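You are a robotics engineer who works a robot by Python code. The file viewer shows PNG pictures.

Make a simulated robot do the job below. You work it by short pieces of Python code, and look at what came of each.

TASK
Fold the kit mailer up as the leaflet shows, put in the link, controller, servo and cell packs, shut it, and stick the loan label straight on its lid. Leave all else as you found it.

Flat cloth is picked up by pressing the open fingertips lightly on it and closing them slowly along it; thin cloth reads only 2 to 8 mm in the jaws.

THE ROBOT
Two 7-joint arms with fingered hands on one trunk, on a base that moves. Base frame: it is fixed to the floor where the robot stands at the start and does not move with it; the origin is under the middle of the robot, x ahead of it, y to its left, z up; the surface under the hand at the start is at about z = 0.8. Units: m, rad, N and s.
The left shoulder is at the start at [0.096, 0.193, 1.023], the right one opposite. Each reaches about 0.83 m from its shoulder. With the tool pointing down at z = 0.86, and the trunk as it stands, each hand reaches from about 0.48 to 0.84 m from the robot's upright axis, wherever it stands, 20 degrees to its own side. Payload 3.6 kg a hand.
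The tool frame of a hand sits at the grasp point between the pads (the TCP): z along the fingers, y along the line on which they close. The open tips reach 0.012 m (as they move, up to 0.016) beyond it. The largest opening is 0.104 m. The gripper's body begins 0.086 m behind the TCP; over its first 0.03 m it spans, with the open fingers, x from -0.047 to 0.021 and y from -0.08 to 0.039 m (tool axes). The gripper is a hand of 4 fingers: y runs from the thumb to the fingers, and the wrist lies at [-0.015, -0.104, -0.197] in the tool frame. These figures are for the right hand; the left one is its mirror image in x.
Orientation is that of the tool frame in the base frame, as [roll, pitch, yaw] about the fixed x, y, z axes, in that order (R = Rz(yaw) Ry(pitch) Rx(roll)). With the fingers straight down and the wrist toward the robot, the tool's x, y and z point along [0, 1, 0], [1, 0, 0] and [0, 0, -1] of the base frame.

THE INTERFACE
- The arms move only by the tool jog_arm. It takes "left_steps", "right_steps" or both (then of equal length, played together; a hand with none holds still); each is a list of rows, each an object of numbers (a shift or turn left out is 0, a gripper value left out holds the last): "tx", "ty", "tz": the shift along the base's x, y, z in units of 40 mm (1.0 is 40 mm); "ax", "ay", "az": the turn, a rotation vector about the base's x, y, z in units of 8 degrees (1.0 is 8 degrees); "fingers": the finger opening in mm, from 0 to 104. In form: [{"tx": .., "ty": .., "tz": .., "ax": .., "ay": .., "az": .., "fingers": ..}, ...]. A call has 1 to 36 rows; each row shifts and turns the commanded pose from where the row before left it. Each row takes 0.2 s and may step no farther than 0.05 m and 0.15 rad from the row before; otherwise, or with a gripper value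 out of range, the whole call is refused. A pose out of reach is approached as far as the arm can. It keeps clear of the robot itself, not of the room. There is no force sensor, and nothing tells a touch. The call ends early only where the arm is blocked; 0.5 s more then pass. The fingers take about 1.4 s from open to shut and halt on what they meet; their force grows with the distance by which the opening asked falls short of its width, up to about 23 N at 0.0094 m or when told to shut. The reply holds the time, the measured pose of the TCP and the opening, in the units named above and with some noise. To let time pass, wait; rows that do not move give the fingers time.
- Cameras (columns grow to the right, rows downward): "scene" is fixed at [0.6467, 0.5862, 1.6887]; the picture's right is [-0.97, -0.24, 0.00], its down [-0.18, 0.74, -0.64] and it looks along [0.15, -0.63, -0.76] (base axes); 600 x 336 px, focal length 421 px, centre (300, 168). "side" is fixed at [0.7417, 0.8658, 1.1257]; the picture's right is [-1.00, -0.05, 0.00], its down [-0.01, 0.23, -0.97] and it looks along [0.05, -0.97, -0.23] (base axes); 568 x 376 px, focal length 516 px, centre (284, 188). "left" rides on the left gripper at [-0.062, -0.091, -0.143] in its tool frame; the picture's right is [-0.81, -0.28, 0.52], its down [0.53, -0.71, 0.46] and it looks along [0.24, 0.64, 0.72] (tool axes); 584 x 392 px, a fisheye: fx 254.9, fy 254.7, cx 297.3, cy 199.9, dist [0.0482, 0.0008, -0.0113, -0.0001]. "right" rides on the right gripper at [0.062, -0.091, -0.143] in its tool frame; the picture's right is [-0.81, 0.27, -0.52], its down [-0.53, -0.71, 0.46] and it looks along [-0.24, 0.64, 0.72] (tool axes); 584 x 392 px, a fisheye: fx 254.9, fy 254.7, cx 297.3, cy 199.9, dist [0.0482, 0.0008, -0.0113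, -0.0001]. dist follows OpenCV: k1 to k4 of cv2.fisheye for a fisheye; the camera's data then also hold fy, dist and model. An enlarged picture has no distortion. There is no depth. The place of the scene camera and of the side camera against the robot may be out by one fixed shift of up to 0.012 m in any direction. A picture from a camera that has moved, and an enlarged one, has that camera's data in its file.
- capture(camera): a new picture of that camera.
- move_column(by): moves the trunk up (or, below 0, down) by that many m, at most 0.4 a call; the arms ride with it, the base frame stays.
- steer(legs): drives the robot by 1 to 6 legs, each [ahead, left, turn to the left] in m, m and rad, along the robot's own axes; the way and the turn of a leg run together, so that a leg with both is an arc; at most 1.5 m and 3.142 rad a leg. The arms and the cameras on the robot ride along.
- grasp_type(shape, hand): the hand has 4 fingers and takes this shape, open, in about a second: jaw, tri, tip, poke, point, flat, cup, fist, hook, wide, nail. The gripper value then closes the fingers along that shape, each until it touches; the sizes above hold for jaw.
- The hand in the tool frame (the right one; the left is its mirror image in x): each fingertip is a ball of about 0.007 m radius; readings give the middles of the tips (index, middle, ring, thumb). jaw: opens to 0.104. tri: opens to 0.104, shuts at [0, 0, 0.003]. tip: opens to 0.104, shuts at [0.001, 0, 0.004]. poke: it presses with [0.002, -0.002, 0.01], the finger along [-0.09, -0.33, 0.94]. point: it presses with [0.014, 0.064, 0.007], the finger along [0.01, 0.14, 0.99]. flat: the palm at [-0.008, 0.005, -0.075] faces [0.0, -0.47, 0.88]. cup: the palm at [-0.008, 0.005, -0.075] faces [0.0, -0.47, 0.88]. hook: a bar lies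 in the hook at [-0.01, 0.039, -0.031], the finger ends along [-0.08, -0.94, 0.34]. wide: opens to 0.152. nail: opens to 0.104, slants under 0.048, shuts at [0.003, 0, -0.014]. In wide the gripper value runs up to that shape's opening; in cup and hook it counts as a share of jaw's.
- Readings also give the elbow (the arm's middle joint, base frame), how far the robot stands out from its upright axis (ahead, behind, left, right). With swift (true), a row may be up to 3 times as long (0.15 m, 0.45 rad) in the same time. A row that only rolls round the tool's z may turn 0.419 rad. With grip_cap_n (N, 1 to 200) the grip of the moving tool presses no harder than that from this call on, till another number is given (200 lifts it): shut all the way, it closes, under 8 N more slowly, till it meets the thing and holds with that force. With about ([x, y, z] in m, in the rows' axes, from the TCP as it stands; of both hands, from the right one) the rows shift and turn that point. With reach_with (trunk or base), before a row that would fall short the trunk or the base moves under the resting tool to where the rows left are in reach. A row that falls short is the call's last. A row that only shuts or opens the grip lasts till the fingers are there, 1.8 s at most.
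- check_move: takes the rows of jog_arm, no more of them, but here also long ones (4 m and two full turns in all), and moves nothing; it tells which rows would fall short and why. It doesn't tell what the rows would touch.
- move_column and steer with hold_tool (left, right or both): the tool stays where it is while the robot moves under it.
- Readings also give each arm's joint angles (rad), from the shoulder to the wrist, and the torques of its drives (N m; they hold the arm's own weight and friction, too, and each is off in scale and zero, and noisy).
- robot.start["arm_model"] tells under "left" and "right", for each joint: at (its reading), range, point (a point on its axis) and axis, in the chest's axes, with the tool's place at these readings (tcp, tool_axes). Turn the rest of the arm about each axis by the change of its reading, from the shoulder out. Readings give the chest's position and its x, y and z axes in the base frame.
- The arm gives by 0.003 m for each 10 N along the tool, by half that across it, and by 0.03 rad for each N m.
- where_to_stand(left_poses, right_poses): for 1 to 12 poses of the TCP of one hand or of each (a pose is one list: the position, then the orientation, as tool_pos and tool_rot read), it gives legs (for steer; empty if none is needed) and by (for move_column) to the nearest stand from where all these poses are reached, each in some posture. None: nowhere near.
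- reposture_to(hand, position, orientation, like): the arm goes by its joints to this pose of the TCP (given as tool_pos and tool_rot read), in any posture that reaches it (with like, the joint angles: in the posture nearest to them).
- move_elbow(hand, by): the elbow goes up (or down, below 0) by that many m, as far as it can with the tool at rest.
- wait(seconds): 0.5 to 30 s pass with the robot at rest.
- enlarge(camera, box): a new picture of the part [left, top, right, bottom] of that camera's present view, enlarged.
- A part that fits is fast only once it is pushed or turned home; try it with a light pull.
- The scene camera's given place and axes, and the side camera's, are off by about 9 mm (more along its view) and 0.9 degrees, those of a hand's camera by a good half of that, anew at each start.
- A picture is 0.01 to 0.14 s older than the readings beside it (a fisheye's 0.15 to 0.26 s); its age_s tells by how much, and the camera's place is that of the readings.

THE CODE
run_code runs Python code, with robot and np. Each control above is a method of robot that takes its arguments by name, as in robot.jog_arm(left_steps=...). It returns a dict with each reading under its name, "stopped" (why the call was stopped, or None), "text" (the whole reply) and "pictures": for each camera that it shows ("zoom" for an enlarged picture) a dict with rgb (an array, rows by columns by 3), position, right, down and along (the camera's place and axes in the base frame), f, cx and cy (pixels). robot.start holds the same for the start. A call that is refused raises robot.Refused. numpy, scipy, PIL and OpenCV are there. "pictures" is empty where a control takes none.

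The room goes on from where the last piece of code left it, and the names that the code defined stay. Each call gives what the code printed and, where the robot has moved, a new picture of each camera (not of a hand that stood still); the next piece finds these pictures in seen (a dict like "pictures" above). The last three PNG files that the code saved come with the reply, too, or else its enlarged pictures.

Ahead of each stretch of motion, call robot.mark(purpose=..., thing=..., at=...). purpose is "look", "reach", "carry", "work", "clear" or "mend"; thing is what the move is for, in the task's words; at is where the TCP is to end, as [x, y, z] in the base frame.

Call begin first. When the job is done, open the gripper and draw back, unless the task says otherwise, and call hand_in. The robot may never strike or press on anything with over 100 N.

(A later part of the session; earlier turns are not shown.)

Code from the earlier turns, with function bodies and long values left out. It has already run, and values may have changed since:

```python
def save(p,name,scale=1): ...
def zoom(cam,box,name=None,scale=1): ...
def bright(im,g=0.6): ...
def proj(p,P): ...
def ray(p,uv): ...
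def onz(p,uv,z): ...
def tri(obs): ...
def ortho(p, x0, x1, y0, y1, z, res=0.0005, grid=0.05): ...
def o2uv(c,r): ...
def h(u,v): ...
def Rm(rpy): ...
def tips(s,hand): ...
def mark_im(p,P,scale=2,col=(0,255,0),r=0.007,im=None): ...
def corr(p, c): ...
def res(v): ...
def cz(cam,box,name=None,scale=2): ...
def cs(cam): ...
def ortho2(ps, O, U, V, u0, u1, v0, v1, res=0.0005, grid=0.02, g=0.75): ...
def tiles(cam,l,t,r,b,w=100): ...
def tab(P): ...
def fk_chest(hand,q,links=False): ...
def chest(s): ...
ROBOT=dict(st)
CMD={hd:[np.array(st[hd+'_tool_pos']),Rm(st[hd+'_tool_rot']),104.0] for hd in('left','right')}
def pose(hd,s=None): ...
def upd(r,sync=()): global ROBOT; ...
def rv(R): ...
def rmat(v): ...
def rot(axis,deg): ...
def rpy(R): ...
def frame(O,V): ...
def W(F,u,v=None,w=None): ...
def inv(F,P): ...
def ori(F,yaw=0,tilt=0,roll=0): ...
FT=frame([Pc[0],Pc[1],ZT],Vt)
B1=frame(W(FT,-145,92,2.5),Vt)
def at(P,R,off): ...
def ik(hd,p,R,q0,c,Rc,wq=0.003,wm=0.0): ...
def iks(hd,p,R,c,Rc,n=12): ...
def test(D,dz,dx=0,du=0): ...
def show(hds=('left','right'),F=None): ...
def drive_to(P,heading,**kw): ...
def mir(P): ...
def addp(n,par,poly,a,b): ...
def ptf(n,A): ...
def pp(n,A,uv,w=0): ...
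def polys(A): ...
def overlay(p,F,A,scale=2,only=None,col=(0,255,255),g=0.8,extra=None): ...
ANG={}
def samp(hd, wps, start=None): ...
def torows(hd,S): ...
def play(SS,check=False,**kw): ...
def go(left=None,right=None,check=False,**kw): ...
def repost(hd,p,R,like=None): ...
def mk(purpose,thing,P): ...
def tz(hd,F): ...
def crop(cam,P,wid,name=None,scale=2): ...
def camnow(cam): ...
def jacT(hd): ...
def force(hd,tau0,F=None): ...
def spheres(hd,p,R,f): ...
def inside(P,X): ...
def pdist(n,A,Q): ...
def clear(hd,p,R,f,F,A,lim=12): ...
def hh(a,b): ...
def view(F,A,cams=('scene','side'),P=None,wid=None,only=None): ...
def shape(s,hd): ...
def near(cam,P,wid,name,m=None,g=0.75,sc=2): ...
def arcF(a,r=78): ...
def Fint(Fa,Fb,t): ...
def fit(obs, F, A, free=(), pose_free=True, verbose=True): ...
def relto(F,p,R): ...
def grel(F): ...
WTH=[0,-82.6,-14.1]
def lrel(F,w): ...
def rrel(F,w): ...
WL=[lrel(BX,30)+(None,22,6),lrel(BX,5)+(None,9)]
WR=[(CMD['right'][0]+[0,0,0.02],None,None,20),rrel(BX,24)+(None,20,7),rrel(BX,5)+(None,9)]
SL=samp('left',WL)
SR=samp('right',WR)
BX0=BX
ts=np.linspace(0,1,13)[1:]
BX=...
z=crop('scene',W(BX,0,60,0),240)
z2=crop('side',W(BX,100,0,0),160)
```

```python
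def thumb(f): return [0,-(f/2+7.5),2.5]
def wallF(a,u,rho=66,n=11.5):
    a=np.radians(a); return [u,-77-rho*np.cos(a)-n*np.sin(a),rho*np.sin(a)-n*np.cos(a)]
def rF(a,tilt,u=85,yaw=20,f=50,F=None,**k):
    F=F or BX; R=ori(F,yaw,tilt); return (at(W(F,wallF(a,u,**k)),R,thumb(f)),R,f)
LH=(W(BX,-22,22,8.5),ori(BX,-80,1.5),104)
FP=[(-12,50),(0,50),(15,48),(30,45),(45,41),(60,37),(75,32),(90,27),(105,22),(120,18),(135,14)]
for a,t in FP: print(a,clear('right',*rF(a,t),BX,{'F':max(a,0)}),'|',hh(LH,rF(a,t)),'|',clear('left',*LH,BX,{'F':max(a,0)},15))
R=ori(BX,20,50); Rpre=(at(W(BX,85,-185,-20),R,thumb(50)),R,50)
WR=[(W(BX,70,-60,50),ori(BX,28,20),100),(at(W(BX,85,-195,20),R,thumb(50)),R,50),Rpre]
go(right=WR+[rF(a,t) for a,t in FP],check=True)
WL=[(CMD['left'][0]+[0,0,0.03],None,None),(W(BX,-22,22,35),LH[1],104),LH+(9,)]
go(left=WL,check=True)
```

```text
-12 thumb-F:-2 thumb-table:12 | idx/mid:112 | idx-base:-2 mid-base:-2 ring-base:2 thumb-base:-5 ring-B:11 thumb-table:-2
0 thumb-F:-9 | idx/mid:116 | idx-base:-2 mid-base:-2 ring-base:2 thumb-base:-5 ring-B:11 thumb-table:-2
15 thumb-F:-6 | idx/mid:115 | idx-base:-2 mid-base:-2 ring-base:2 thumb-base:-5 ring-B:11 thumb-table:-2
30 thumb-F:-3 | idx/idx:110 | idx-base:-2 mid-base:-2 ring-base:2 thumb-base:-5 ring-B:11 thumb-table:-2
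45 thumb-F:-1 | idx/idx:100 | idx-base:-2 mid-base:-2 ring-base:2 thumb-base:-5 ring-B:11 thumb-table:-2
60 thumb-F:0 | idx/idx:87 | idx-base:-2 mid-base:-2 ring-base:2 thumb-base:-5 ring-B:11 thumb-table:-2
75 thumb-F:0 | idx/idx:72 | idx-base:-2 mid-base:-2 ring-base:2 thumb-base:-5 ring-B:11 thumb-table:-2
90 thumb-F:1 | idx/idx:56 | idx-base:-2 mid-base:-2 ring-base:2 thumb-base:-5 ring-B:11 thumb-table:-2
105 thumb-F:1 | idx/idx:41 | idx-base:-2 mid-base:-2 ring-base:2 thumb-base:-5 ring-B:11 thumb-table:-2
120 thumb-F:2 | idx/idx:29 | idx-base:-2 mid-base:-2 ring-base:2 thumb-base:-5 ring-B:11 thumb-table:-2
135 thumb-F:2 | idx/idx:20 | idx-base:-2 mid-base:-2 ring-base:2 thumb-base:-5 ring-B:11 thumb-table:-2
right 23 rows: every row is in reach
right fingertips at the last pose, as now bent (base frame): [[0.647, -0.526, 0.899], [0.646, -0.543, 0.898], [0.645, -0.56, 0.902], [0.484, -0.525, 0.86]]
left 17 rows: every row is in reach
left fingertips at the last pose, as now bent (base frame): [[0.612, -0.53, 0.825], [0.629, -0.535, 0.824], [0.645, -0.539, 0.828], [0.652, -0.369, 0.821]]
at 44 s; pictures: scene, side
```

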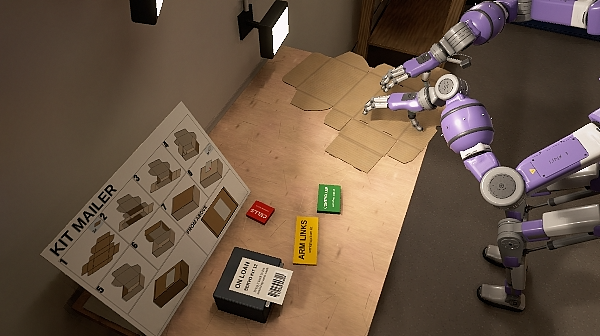

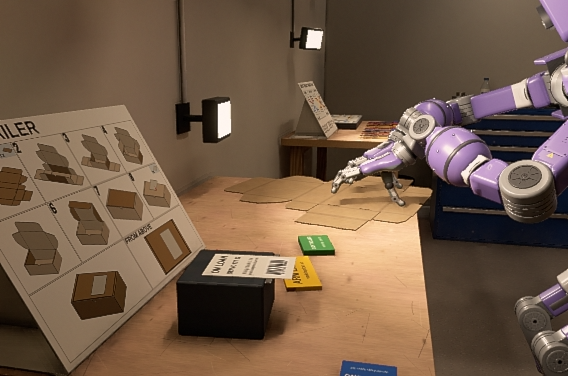

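```python
def hhpath(WL,WR):
    SL=samp('left',WL) if WL else [tuple(CMD['left'])]; SR=samp('right',WR) if WR else [tuple(CMD['right'])]
    o=[hh(SL[min(i,len(SL)-1)],SR[min(i,len(SR)-1)]) for i in range(max(len(SL),len(SR)))]
    k=int(np.argmin([float(x.split(':')[1]) for x in o])); print('rows',len(SL),len(SR),'hands min',o[k],'at',k)
def clpath(hd,Wp,F,A,lim=6):
    for i,s in enumerate(samp(hd,Wp)):
        c=clear(hd,*s,F,A,lim)
        if c: print(' ',hd,i,c)
R=ori(BX,20,50)
WR=[(CMD['right'][0]+[0,0,0.02],None,140),(at(W(BX,110,-140,35),ori(BX,26,30),thumb(90)),ori(BX,26,30),90),(at(W(BX,90,-190,10),R,thumb(50)),R,50),(at(W(BX,85,-178,-26),R,thumb(50)),R,50),(at(W(BX,85,-143,-28),R,thumb(50)),R,50,20)]
WL=[(CMD['left'][0]+[0,0,0.035],None,140,20),(W(BX,-22,22,32),LH[1],104),LH+(9,)]
hhpath(WL,WR); clpath('right',WR,BX,ANG); clpath('left',WL,BX,ANG)
mk('reach','kit mailer front wall',WR[-1][0])
go(left=WL,right=WR); show(F=BX); print(tz('left',BX),tz('right',BX),ROBOT['right_fingertips'])
near('side',W(BX,50,-100,10),170,'a.png');near('left',W(BX,85,-140,0),170,'b.png');
```

```text
rows 18 12 hands min cam/cam:58 at 0
  right 0 thumb-SR:-0 thumb-table:2
  right 1 thumb-eFR:5 thumb-SR:5
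  right 11 thumb-F:3
  left 0 thumb-F:-3 thumb-table:-0
  left 16 idx-base:6 mid-base:5 thumb-base:3 thumb-table:6
  left 17 idx-base:-2 mid-base:-2 ring-base:2 thumb-base:-5 thumb-table:-2
left pos [-20.8  24.1  12.8] err [1.2 2.1 4.3] rerr [ 0.4 -0.   0. ] grip 0.0997 q [ 1.76  0.22 -0.9   0.75  1.54 -1.45 -1.29] elb [-143. -271.  198.]
right pos [  80.5 -125.2   -0.7] err [ 2.  -0.   0.8] rerr [-0.2  0.1  0. ] grip 0.0493 q [ 1.24  0.57 -1.66  2.16 -0.9  -1.54  1.6 ] elb [ 447. -251.   77.]
[[ 37.   28.5  11.2]
 [ 35.9  45.   10.4]
 [ 33.8  60.9  14. ]
 [-77.6  14.8   9.5]] [[  66.8 -105.8   21.9]
 [  82.8  -99.6   21.5]
 [  99.2  -95.4   24.6]
 [  86.3 -142.9  -27.8]] [[0.0063, 0.032, 0.003], [-0.0109, 0.032, 0.0035], [-0.0278, 0.0333, 0.0002], [0.0006, -0.0327, 0.0032]]
at 49 s; pictures: scene, right, left, side, a.png, b.png
```

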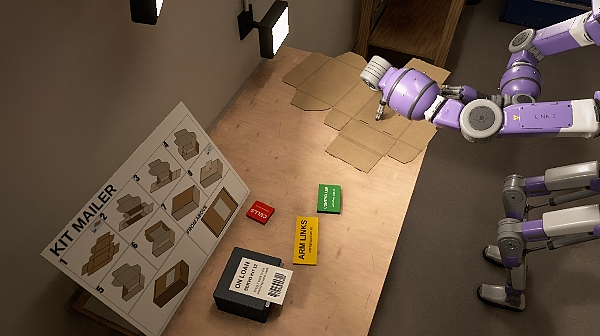

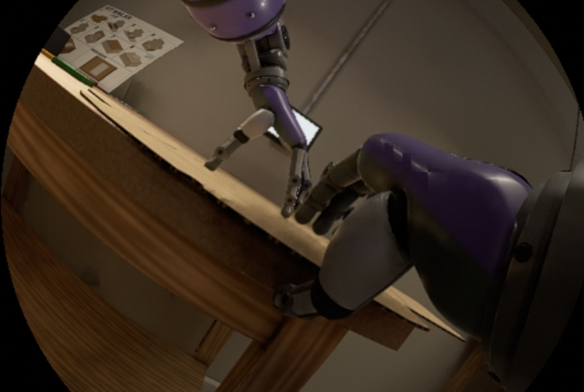

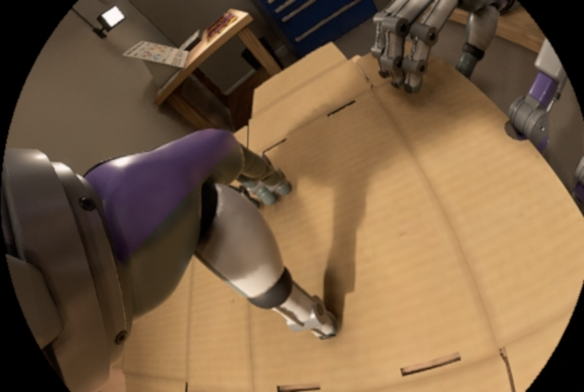

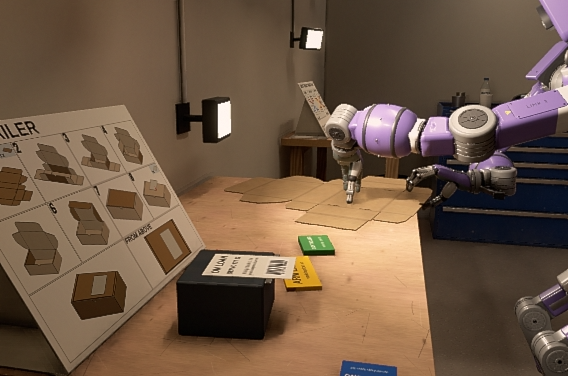

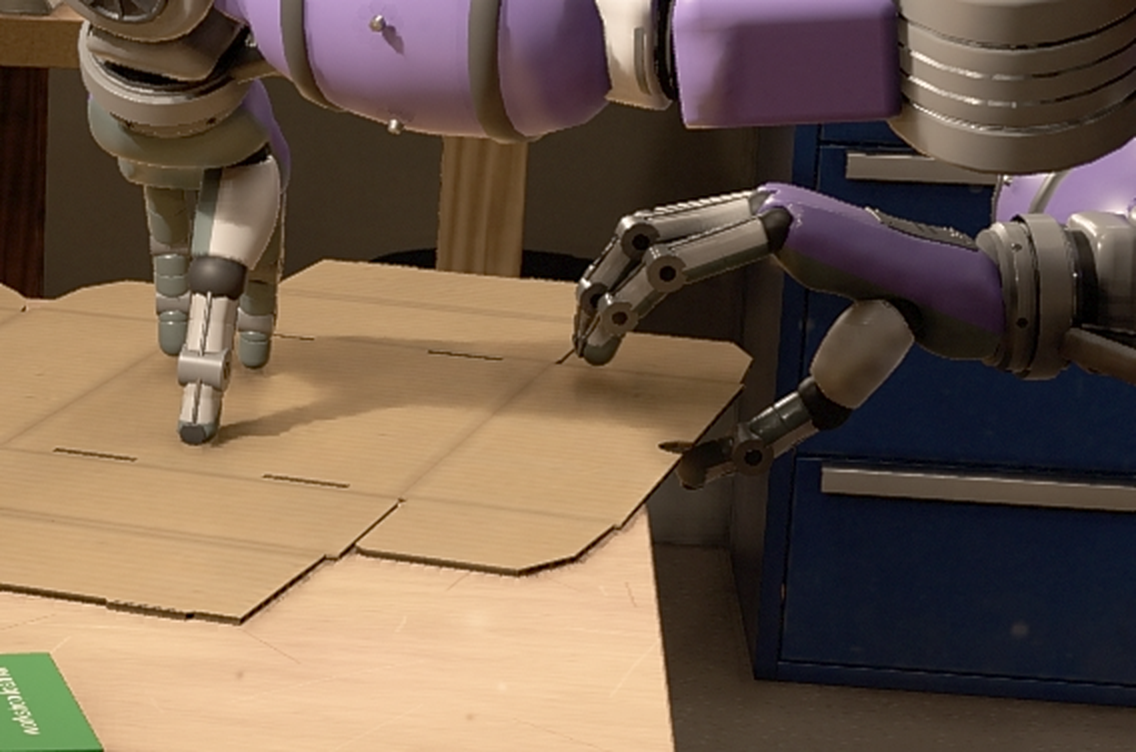

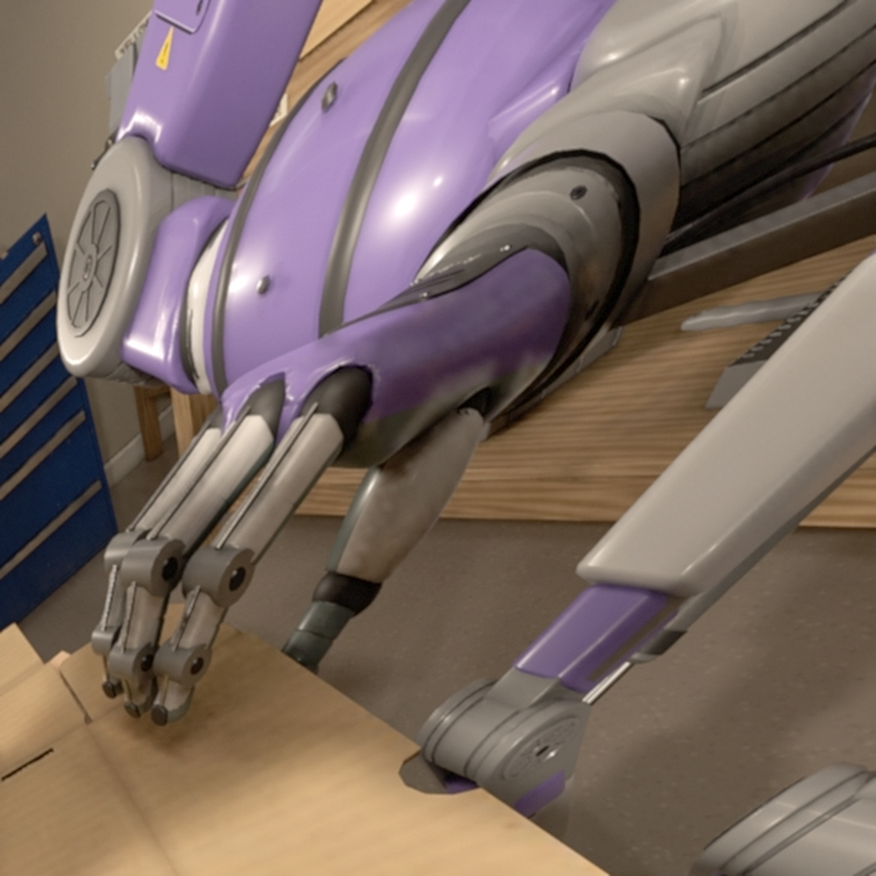

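```python
tau0=np.array(ROBOT['right_joint torques'])
mk('work','kit mailer front wall',rF(115,20)[0])
go(right=[rF(a,t,rho=r_)+(16,) for a,t,r_ in [(-5,50,63),(5,50,63),(17,48,64),(30,45,65),(45,41,66),(60,37,66)]]); show(F=BX); print(tz('right',BX)[3],force('right',tau0,BX))
ANG={'F':60}
z=crop('side',W(BX,0,-40,30),200); save(overlay(z,BX,ANG),'a.png')
```

```text
left pos [-20.5  23.3  15.3] err [1.5 1.3 6.8] rerr [0.5 0.2 0.2] grip 0.0982 q [ 1.77  0.22 -0.9   0.75  1.53 -1.45 -1.28] elb [-142. -270.  203.]
right pos [ 78.4 -98.3  71.8] err [ 1.7 -1.3 -1.2] rerr [-0.1  0.1  0.3] grip 0.051 q [ 1.4   0.58 -1.39  2.36 -0.34 -1.61  1.33] elb [ 439. -215.  114.]
[  88.1 -122.2   47.7] [-6.5  8.3  2.2]
at 51 s; pictures: scene, right, left, side, a.png
```

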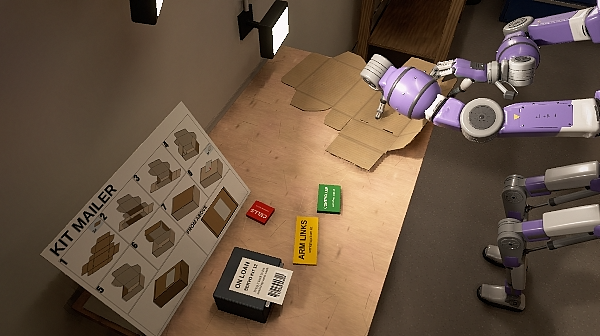

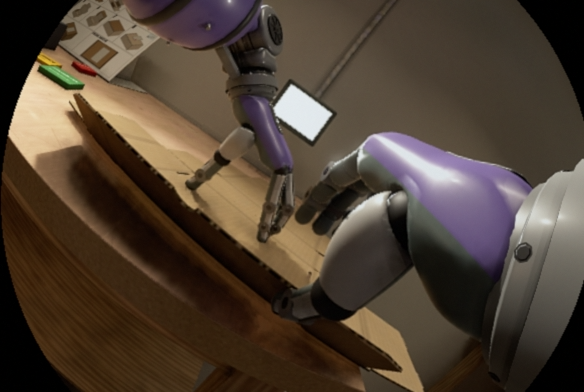

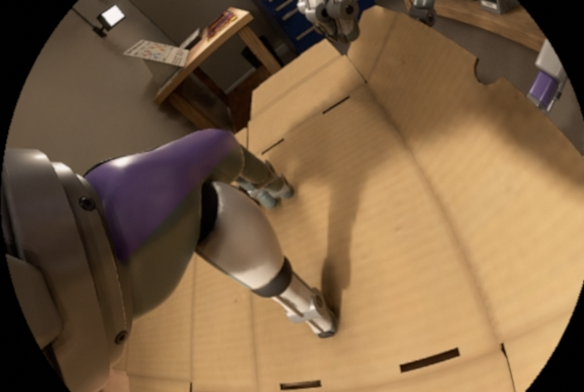

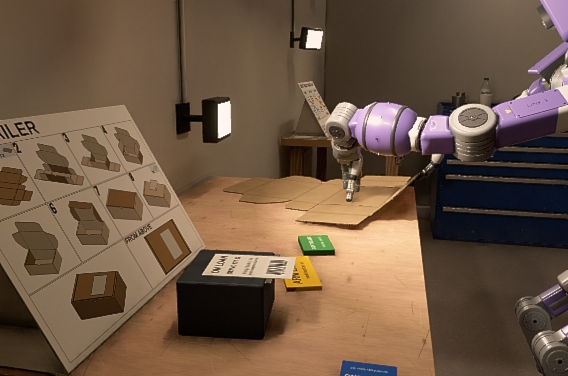

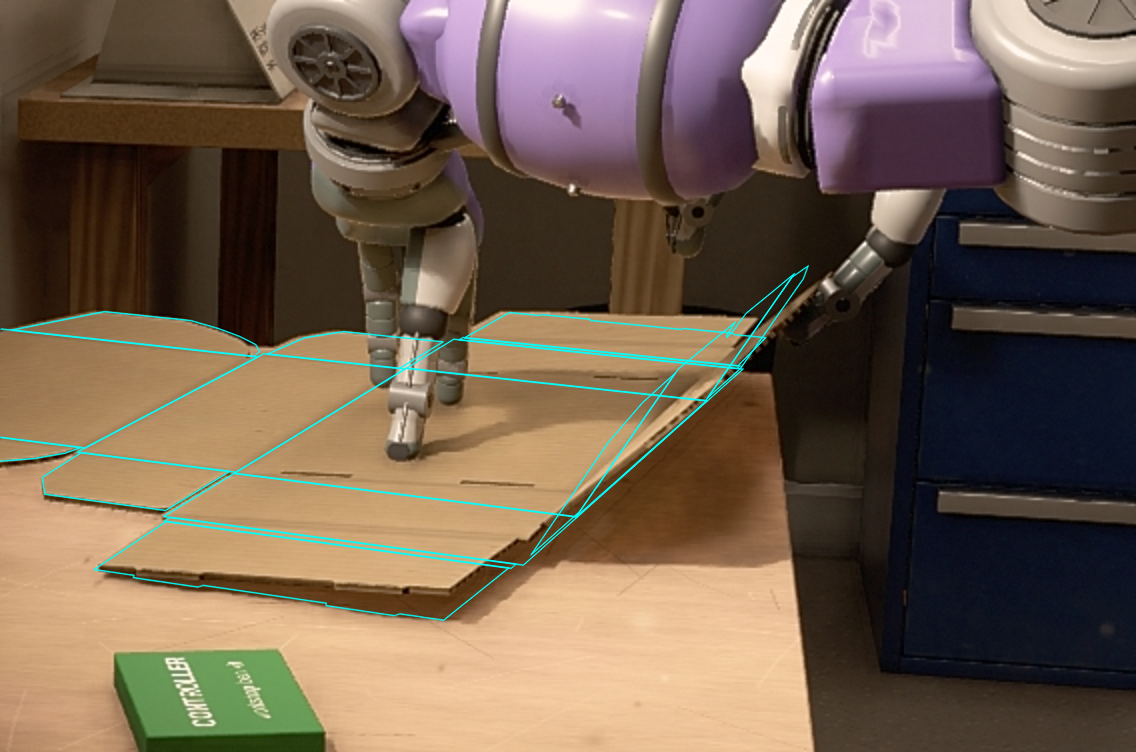

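```python
go(right=[rF(a,t,rho=r_)+(12,) for a,t,r_ in [(75,32,67),(90,27,67),(105,22,66),(118,18,66)]],left=[(CMD['left'][0]-[0,0,0.002],None,None)]); show(F=BX); print(tz('right',BX)[3],force('right',tau0,BX))
ANG={'F':118}
z=crop('side',W(BX,0,-40,30),200); save(overlay(z,BX,ANG),'a.png')
```

```text
left pos [-21.   23.3  12. ] err [1.  1.3 5.5] rerr [ 0.6 -0.2  0.1] grip 0.0976 q [ 1.76  0.22 -0.89  0.74  1.54 -1.45 -1.29] elb [-143. -271.  202.]
right pos [ 75.7 -30.6  77.8] err [ 1.  -2.8  1.7] rerr [-0.1  0.1 -0. ] grip 0.0483 q [ 1.58  0.55 -1.17  2.1   0.28 -1.52  1.17] elb [ 425. -179.  158.]
[ 84.4 -58.1  66.6] [-2.3  5.7  3.2]
at 53 s; pictures: scene, right, left, side, a.png
```

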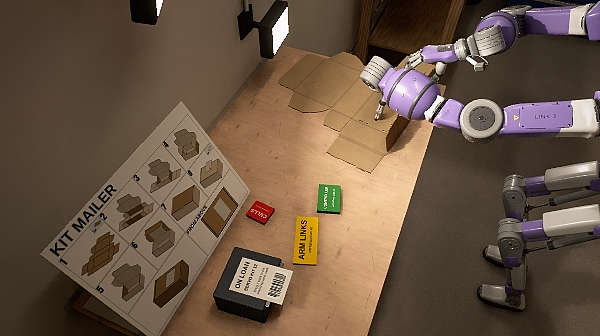

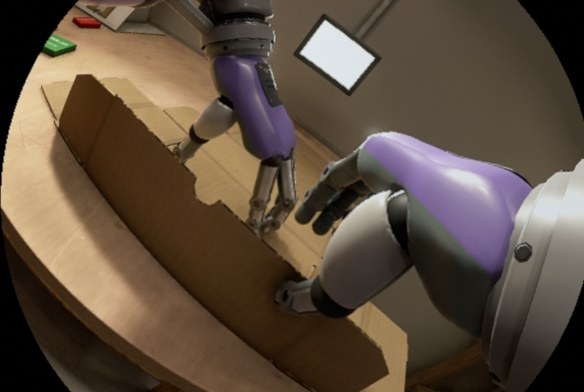

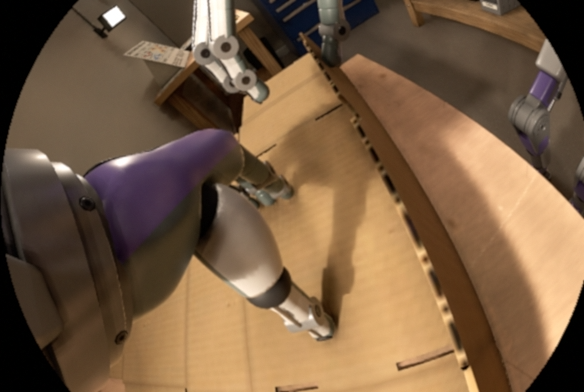

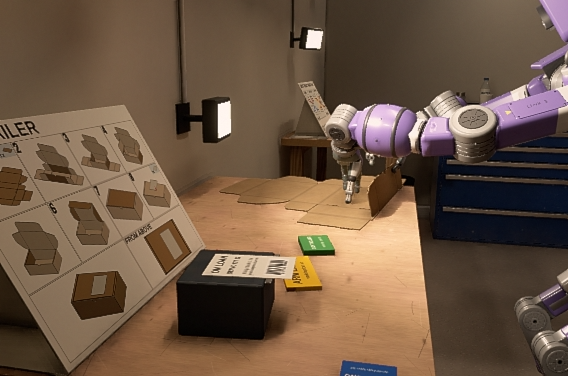

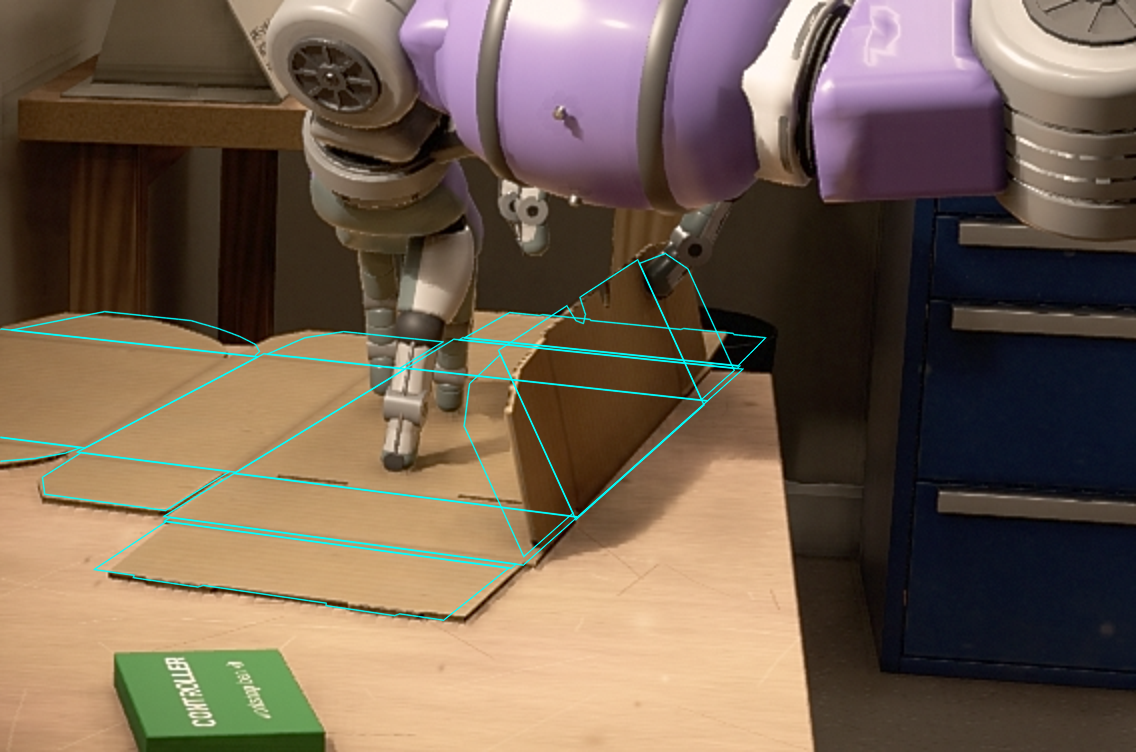

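```python
zs=crop('scene',W(BX,0,60,0),240); save(overlay(zs,BX,{'F':104}),'a.png')
zr=cz('right',[30,40,290,300]); save(overlay(zr,BX,{'F':104},1.5*4/3),'b.png')
```

```text
at 53 s; pictures: a.png, b.png
```

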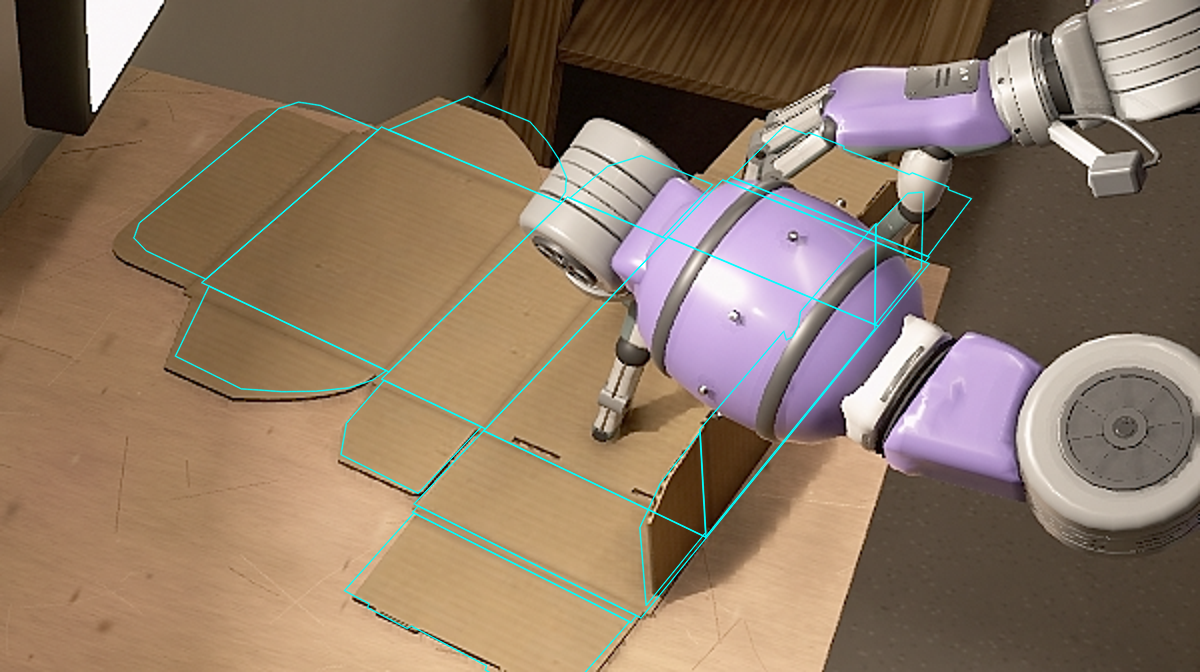

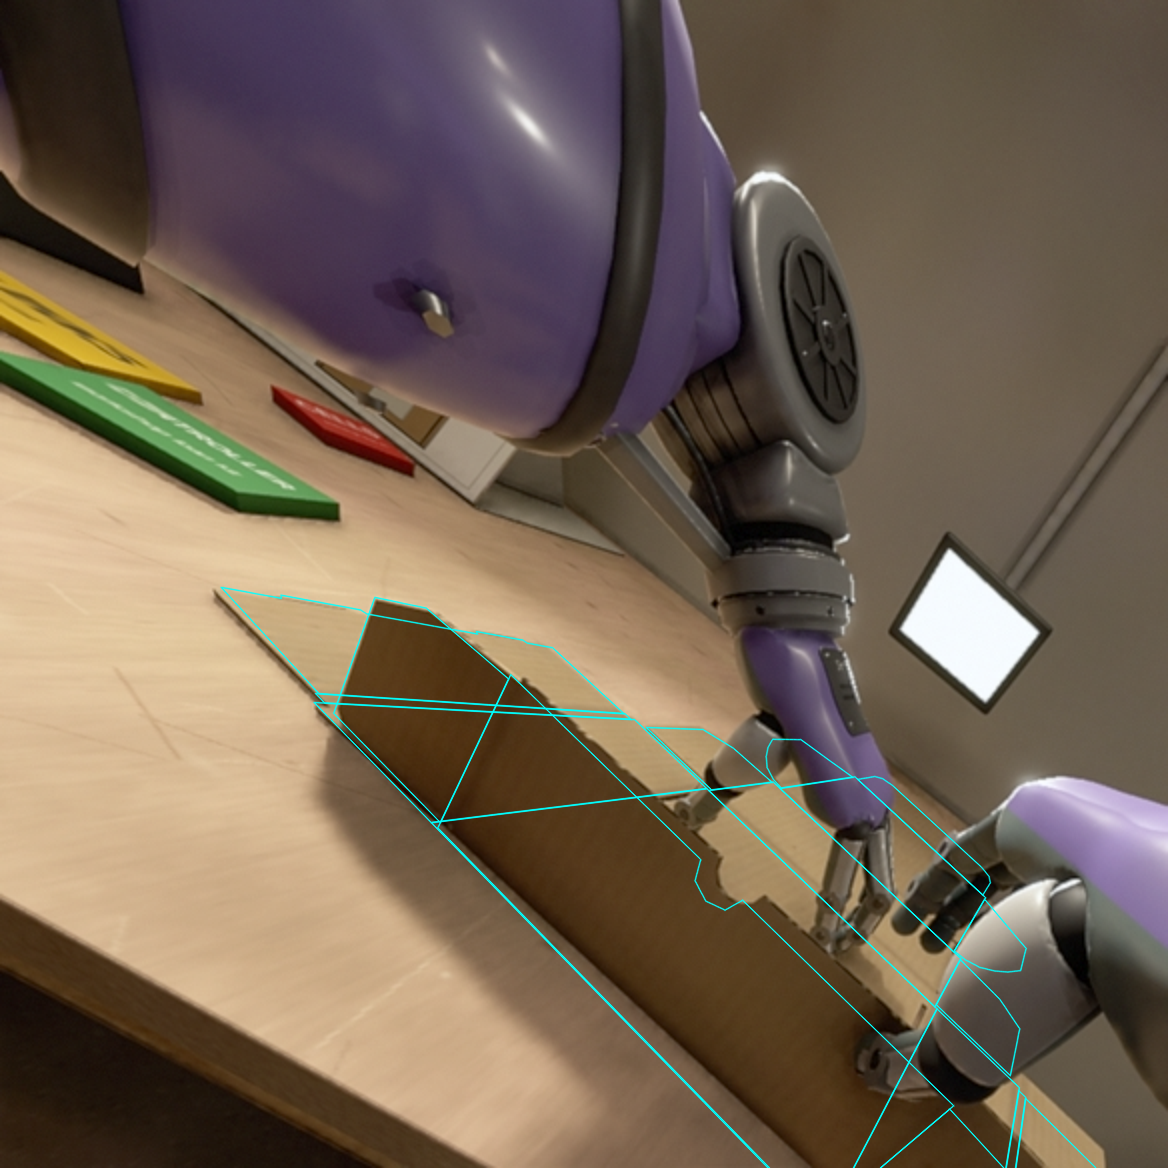

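```python
BX,ANG=fit([(zs,'base',(-280,71),(352,596)),(zs,'base',(-176,272),(164,367)),(zs,'base',(176,272),(437,97)),(zs,'base',(280,71),(757,117)),(zs,'base',(-188,136),(338,460)),(zr,'eFL',(-188,-137),(376,598)),(zr,'F',(11,-155),(765,896)),(zs,'eFL',(-188,-137),(648,523))],BX,{'F':104},['F'])
print(tz('right',BX)[3],tz('left',BX))
go(right=[rF(a,t,u=78,yaw=18,rho=66)+(10,) for a,t in [(118,18),(130,15)]]); show(F=BX); print(tz('right',BX)[3])
z1=crop('side',W(BX,-60,-60,40),110); save(overlay(z1,BX,{'F':125}),'a.png')
mk('clear','kit mailer front wall',rF(65,25,u=78,rho=68)[0])
go(right=[rF(a,t,u=78,yaw=18,rho=68)+(20,) for a,t in [(105,18),(85,22),(65,25)]])
z2=crop('side',W(BX,-60,-60,40),110); save(overlay(z2,BX,{'F':90}),'b.png')
```

```text
fit [  0.7   8.    2.8 103.5] res mm [-1.1  0.7  0.2 -0.2  1.7 -0.4 -1.8 -0.2 -0.5  0.3 -1.1  2.5 -0.7  1.2
 -1.4  0.6] table [-175.7  141.4    2.5] -10.6
[ 80.3 -70.1  66.6] [[ 32.9  17.3   9.4]
 [ 36.9  36.    9.8]
 [ 35.4  50.6  13.5]
 [-78.5  11.5   8.4]]
left pos [-20.9  16.3  12. ] err [1.1 1.2 5.5] rerr [ 0.5 -0.2  0.1] grip 0.0976 q [ 1.76  0.22 -0.89  0.74  1.54 -1.45 -1.29] elb [-158. -272.  202.]
right pos [ 69.3 -16.5  71.6] err [ 0.8 -2.3  2.8] rerr [-0.2  0.2  0.2] grip 0.0504 q [ 1.6   0.53 -1.14  1.98  0.37 -1.45  1.1 ] elb [ 406. -205.  164.]
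[ 80.1 -46.6  59.7]
at 56 s; pictures: scene, right, side, a.png, b.png
```

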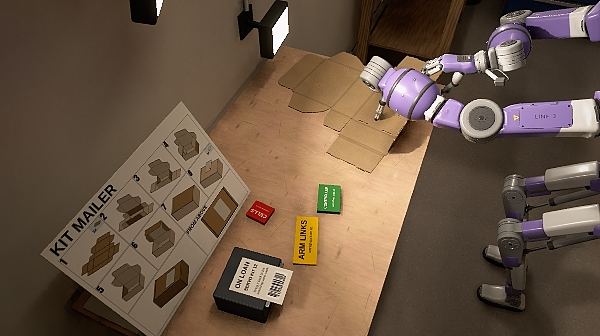

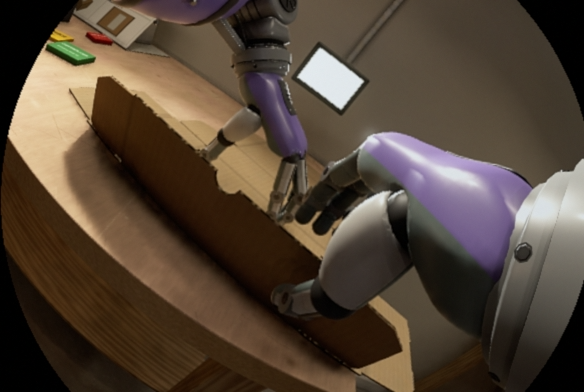

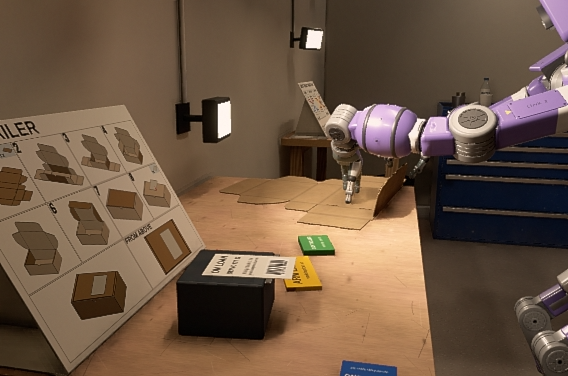

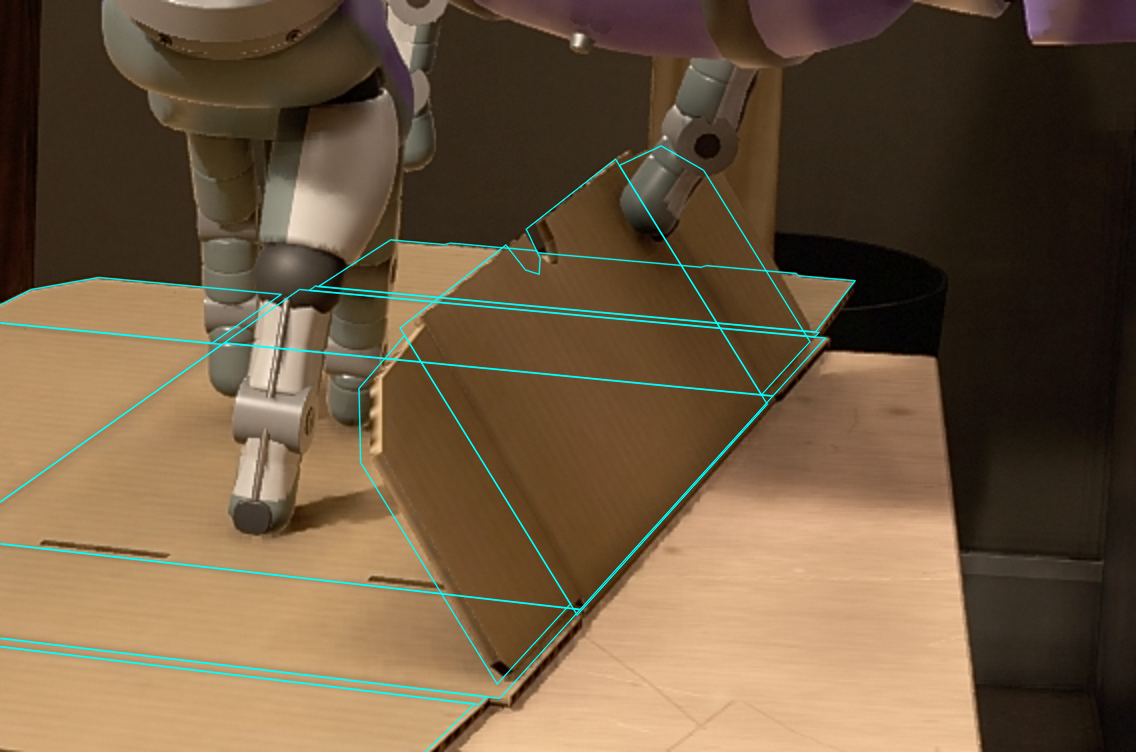

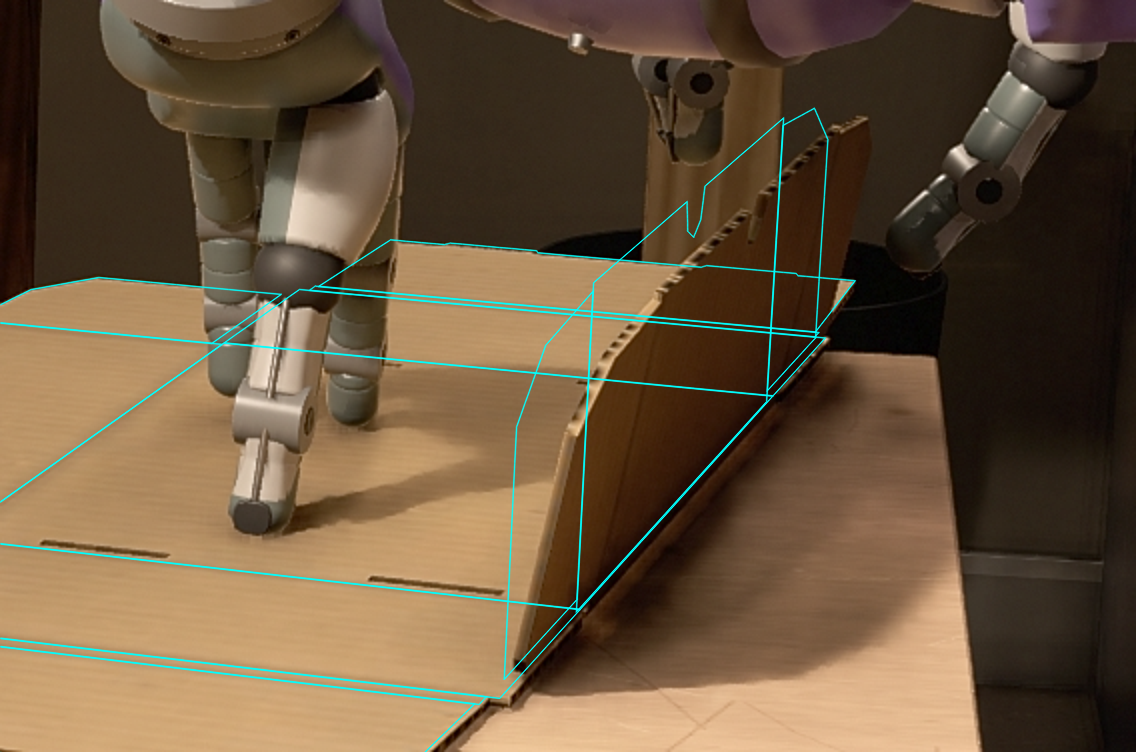

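```python
WR=[rF(a,t,u=82,yaw=y,rho=66,f=44)+(s,) for a,t,y,s in [(85,20,14,25),(105,16,8,25),(122,12,4,20),(135,8,2,10),(145,6,0,8)]]
hhpath(None,WR); print(clear('left',*CMD['left'],BX,{'F':140},15)); print(clear('right',*WR[-1][:3],BX,{'F':140},15))
mk('work','kit mailer front wall',WR[-1][0])
go(right=WR); show(F=BX); print(tz('right',BX)[3])
z1=crop('side',W(BX,-60,-60,40),110); save(overlay(z1,BX,{'F':138}),'a.png')
mk('clear','kit mailer front wall',rF(75,20,u=85,rho=70)[0])
go(right=[rF(a,t,u=85,yaw=y,rho=68,f=44)+(25,) for a,t,y in [(122,10,5),(100,14,12),(75,20,20)]])
z2=crop('side',W(BX,-60,-60,40),110); save(overlay(z2,BX,{'F':90}),'b.png')
zs=crop('scene',W(BX,0,60,0),240); save(overlay(zs,BX,{'F':90}),'c.png')
```

```text
rows 1 8 hands min mid/idx:24 at 7
idx-base:-4 mid-base:-4 ring-base:-0 thumb-base:-7 thumb-F:13 thumb-table:-4
thumb-F:-4
left pos [-21.1  16.   11.9] err [0.9 0.9 5.4] rerr [ 0.5 -0.2  0.2] grip 0.0976 q [ 1.76  0.22 -0.9   0.74  1.54 -1.45 -1.3 ] elb [-156. -273.  202.]
right pos [82.1 -3.6 56.2] err [ 0.1 -3.2  3.4] rerr [-0.2  0.3  0.3] grip 0.0462 q [ 1.61  0.39 -1.09  1.79  0.39 -1.69  1.22] elb [ 365. -199.  159.]
[ 83.4 -36.7  49.4]
at 60 s; pictures: scene, right, side, a.png, b.png, c.png
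```

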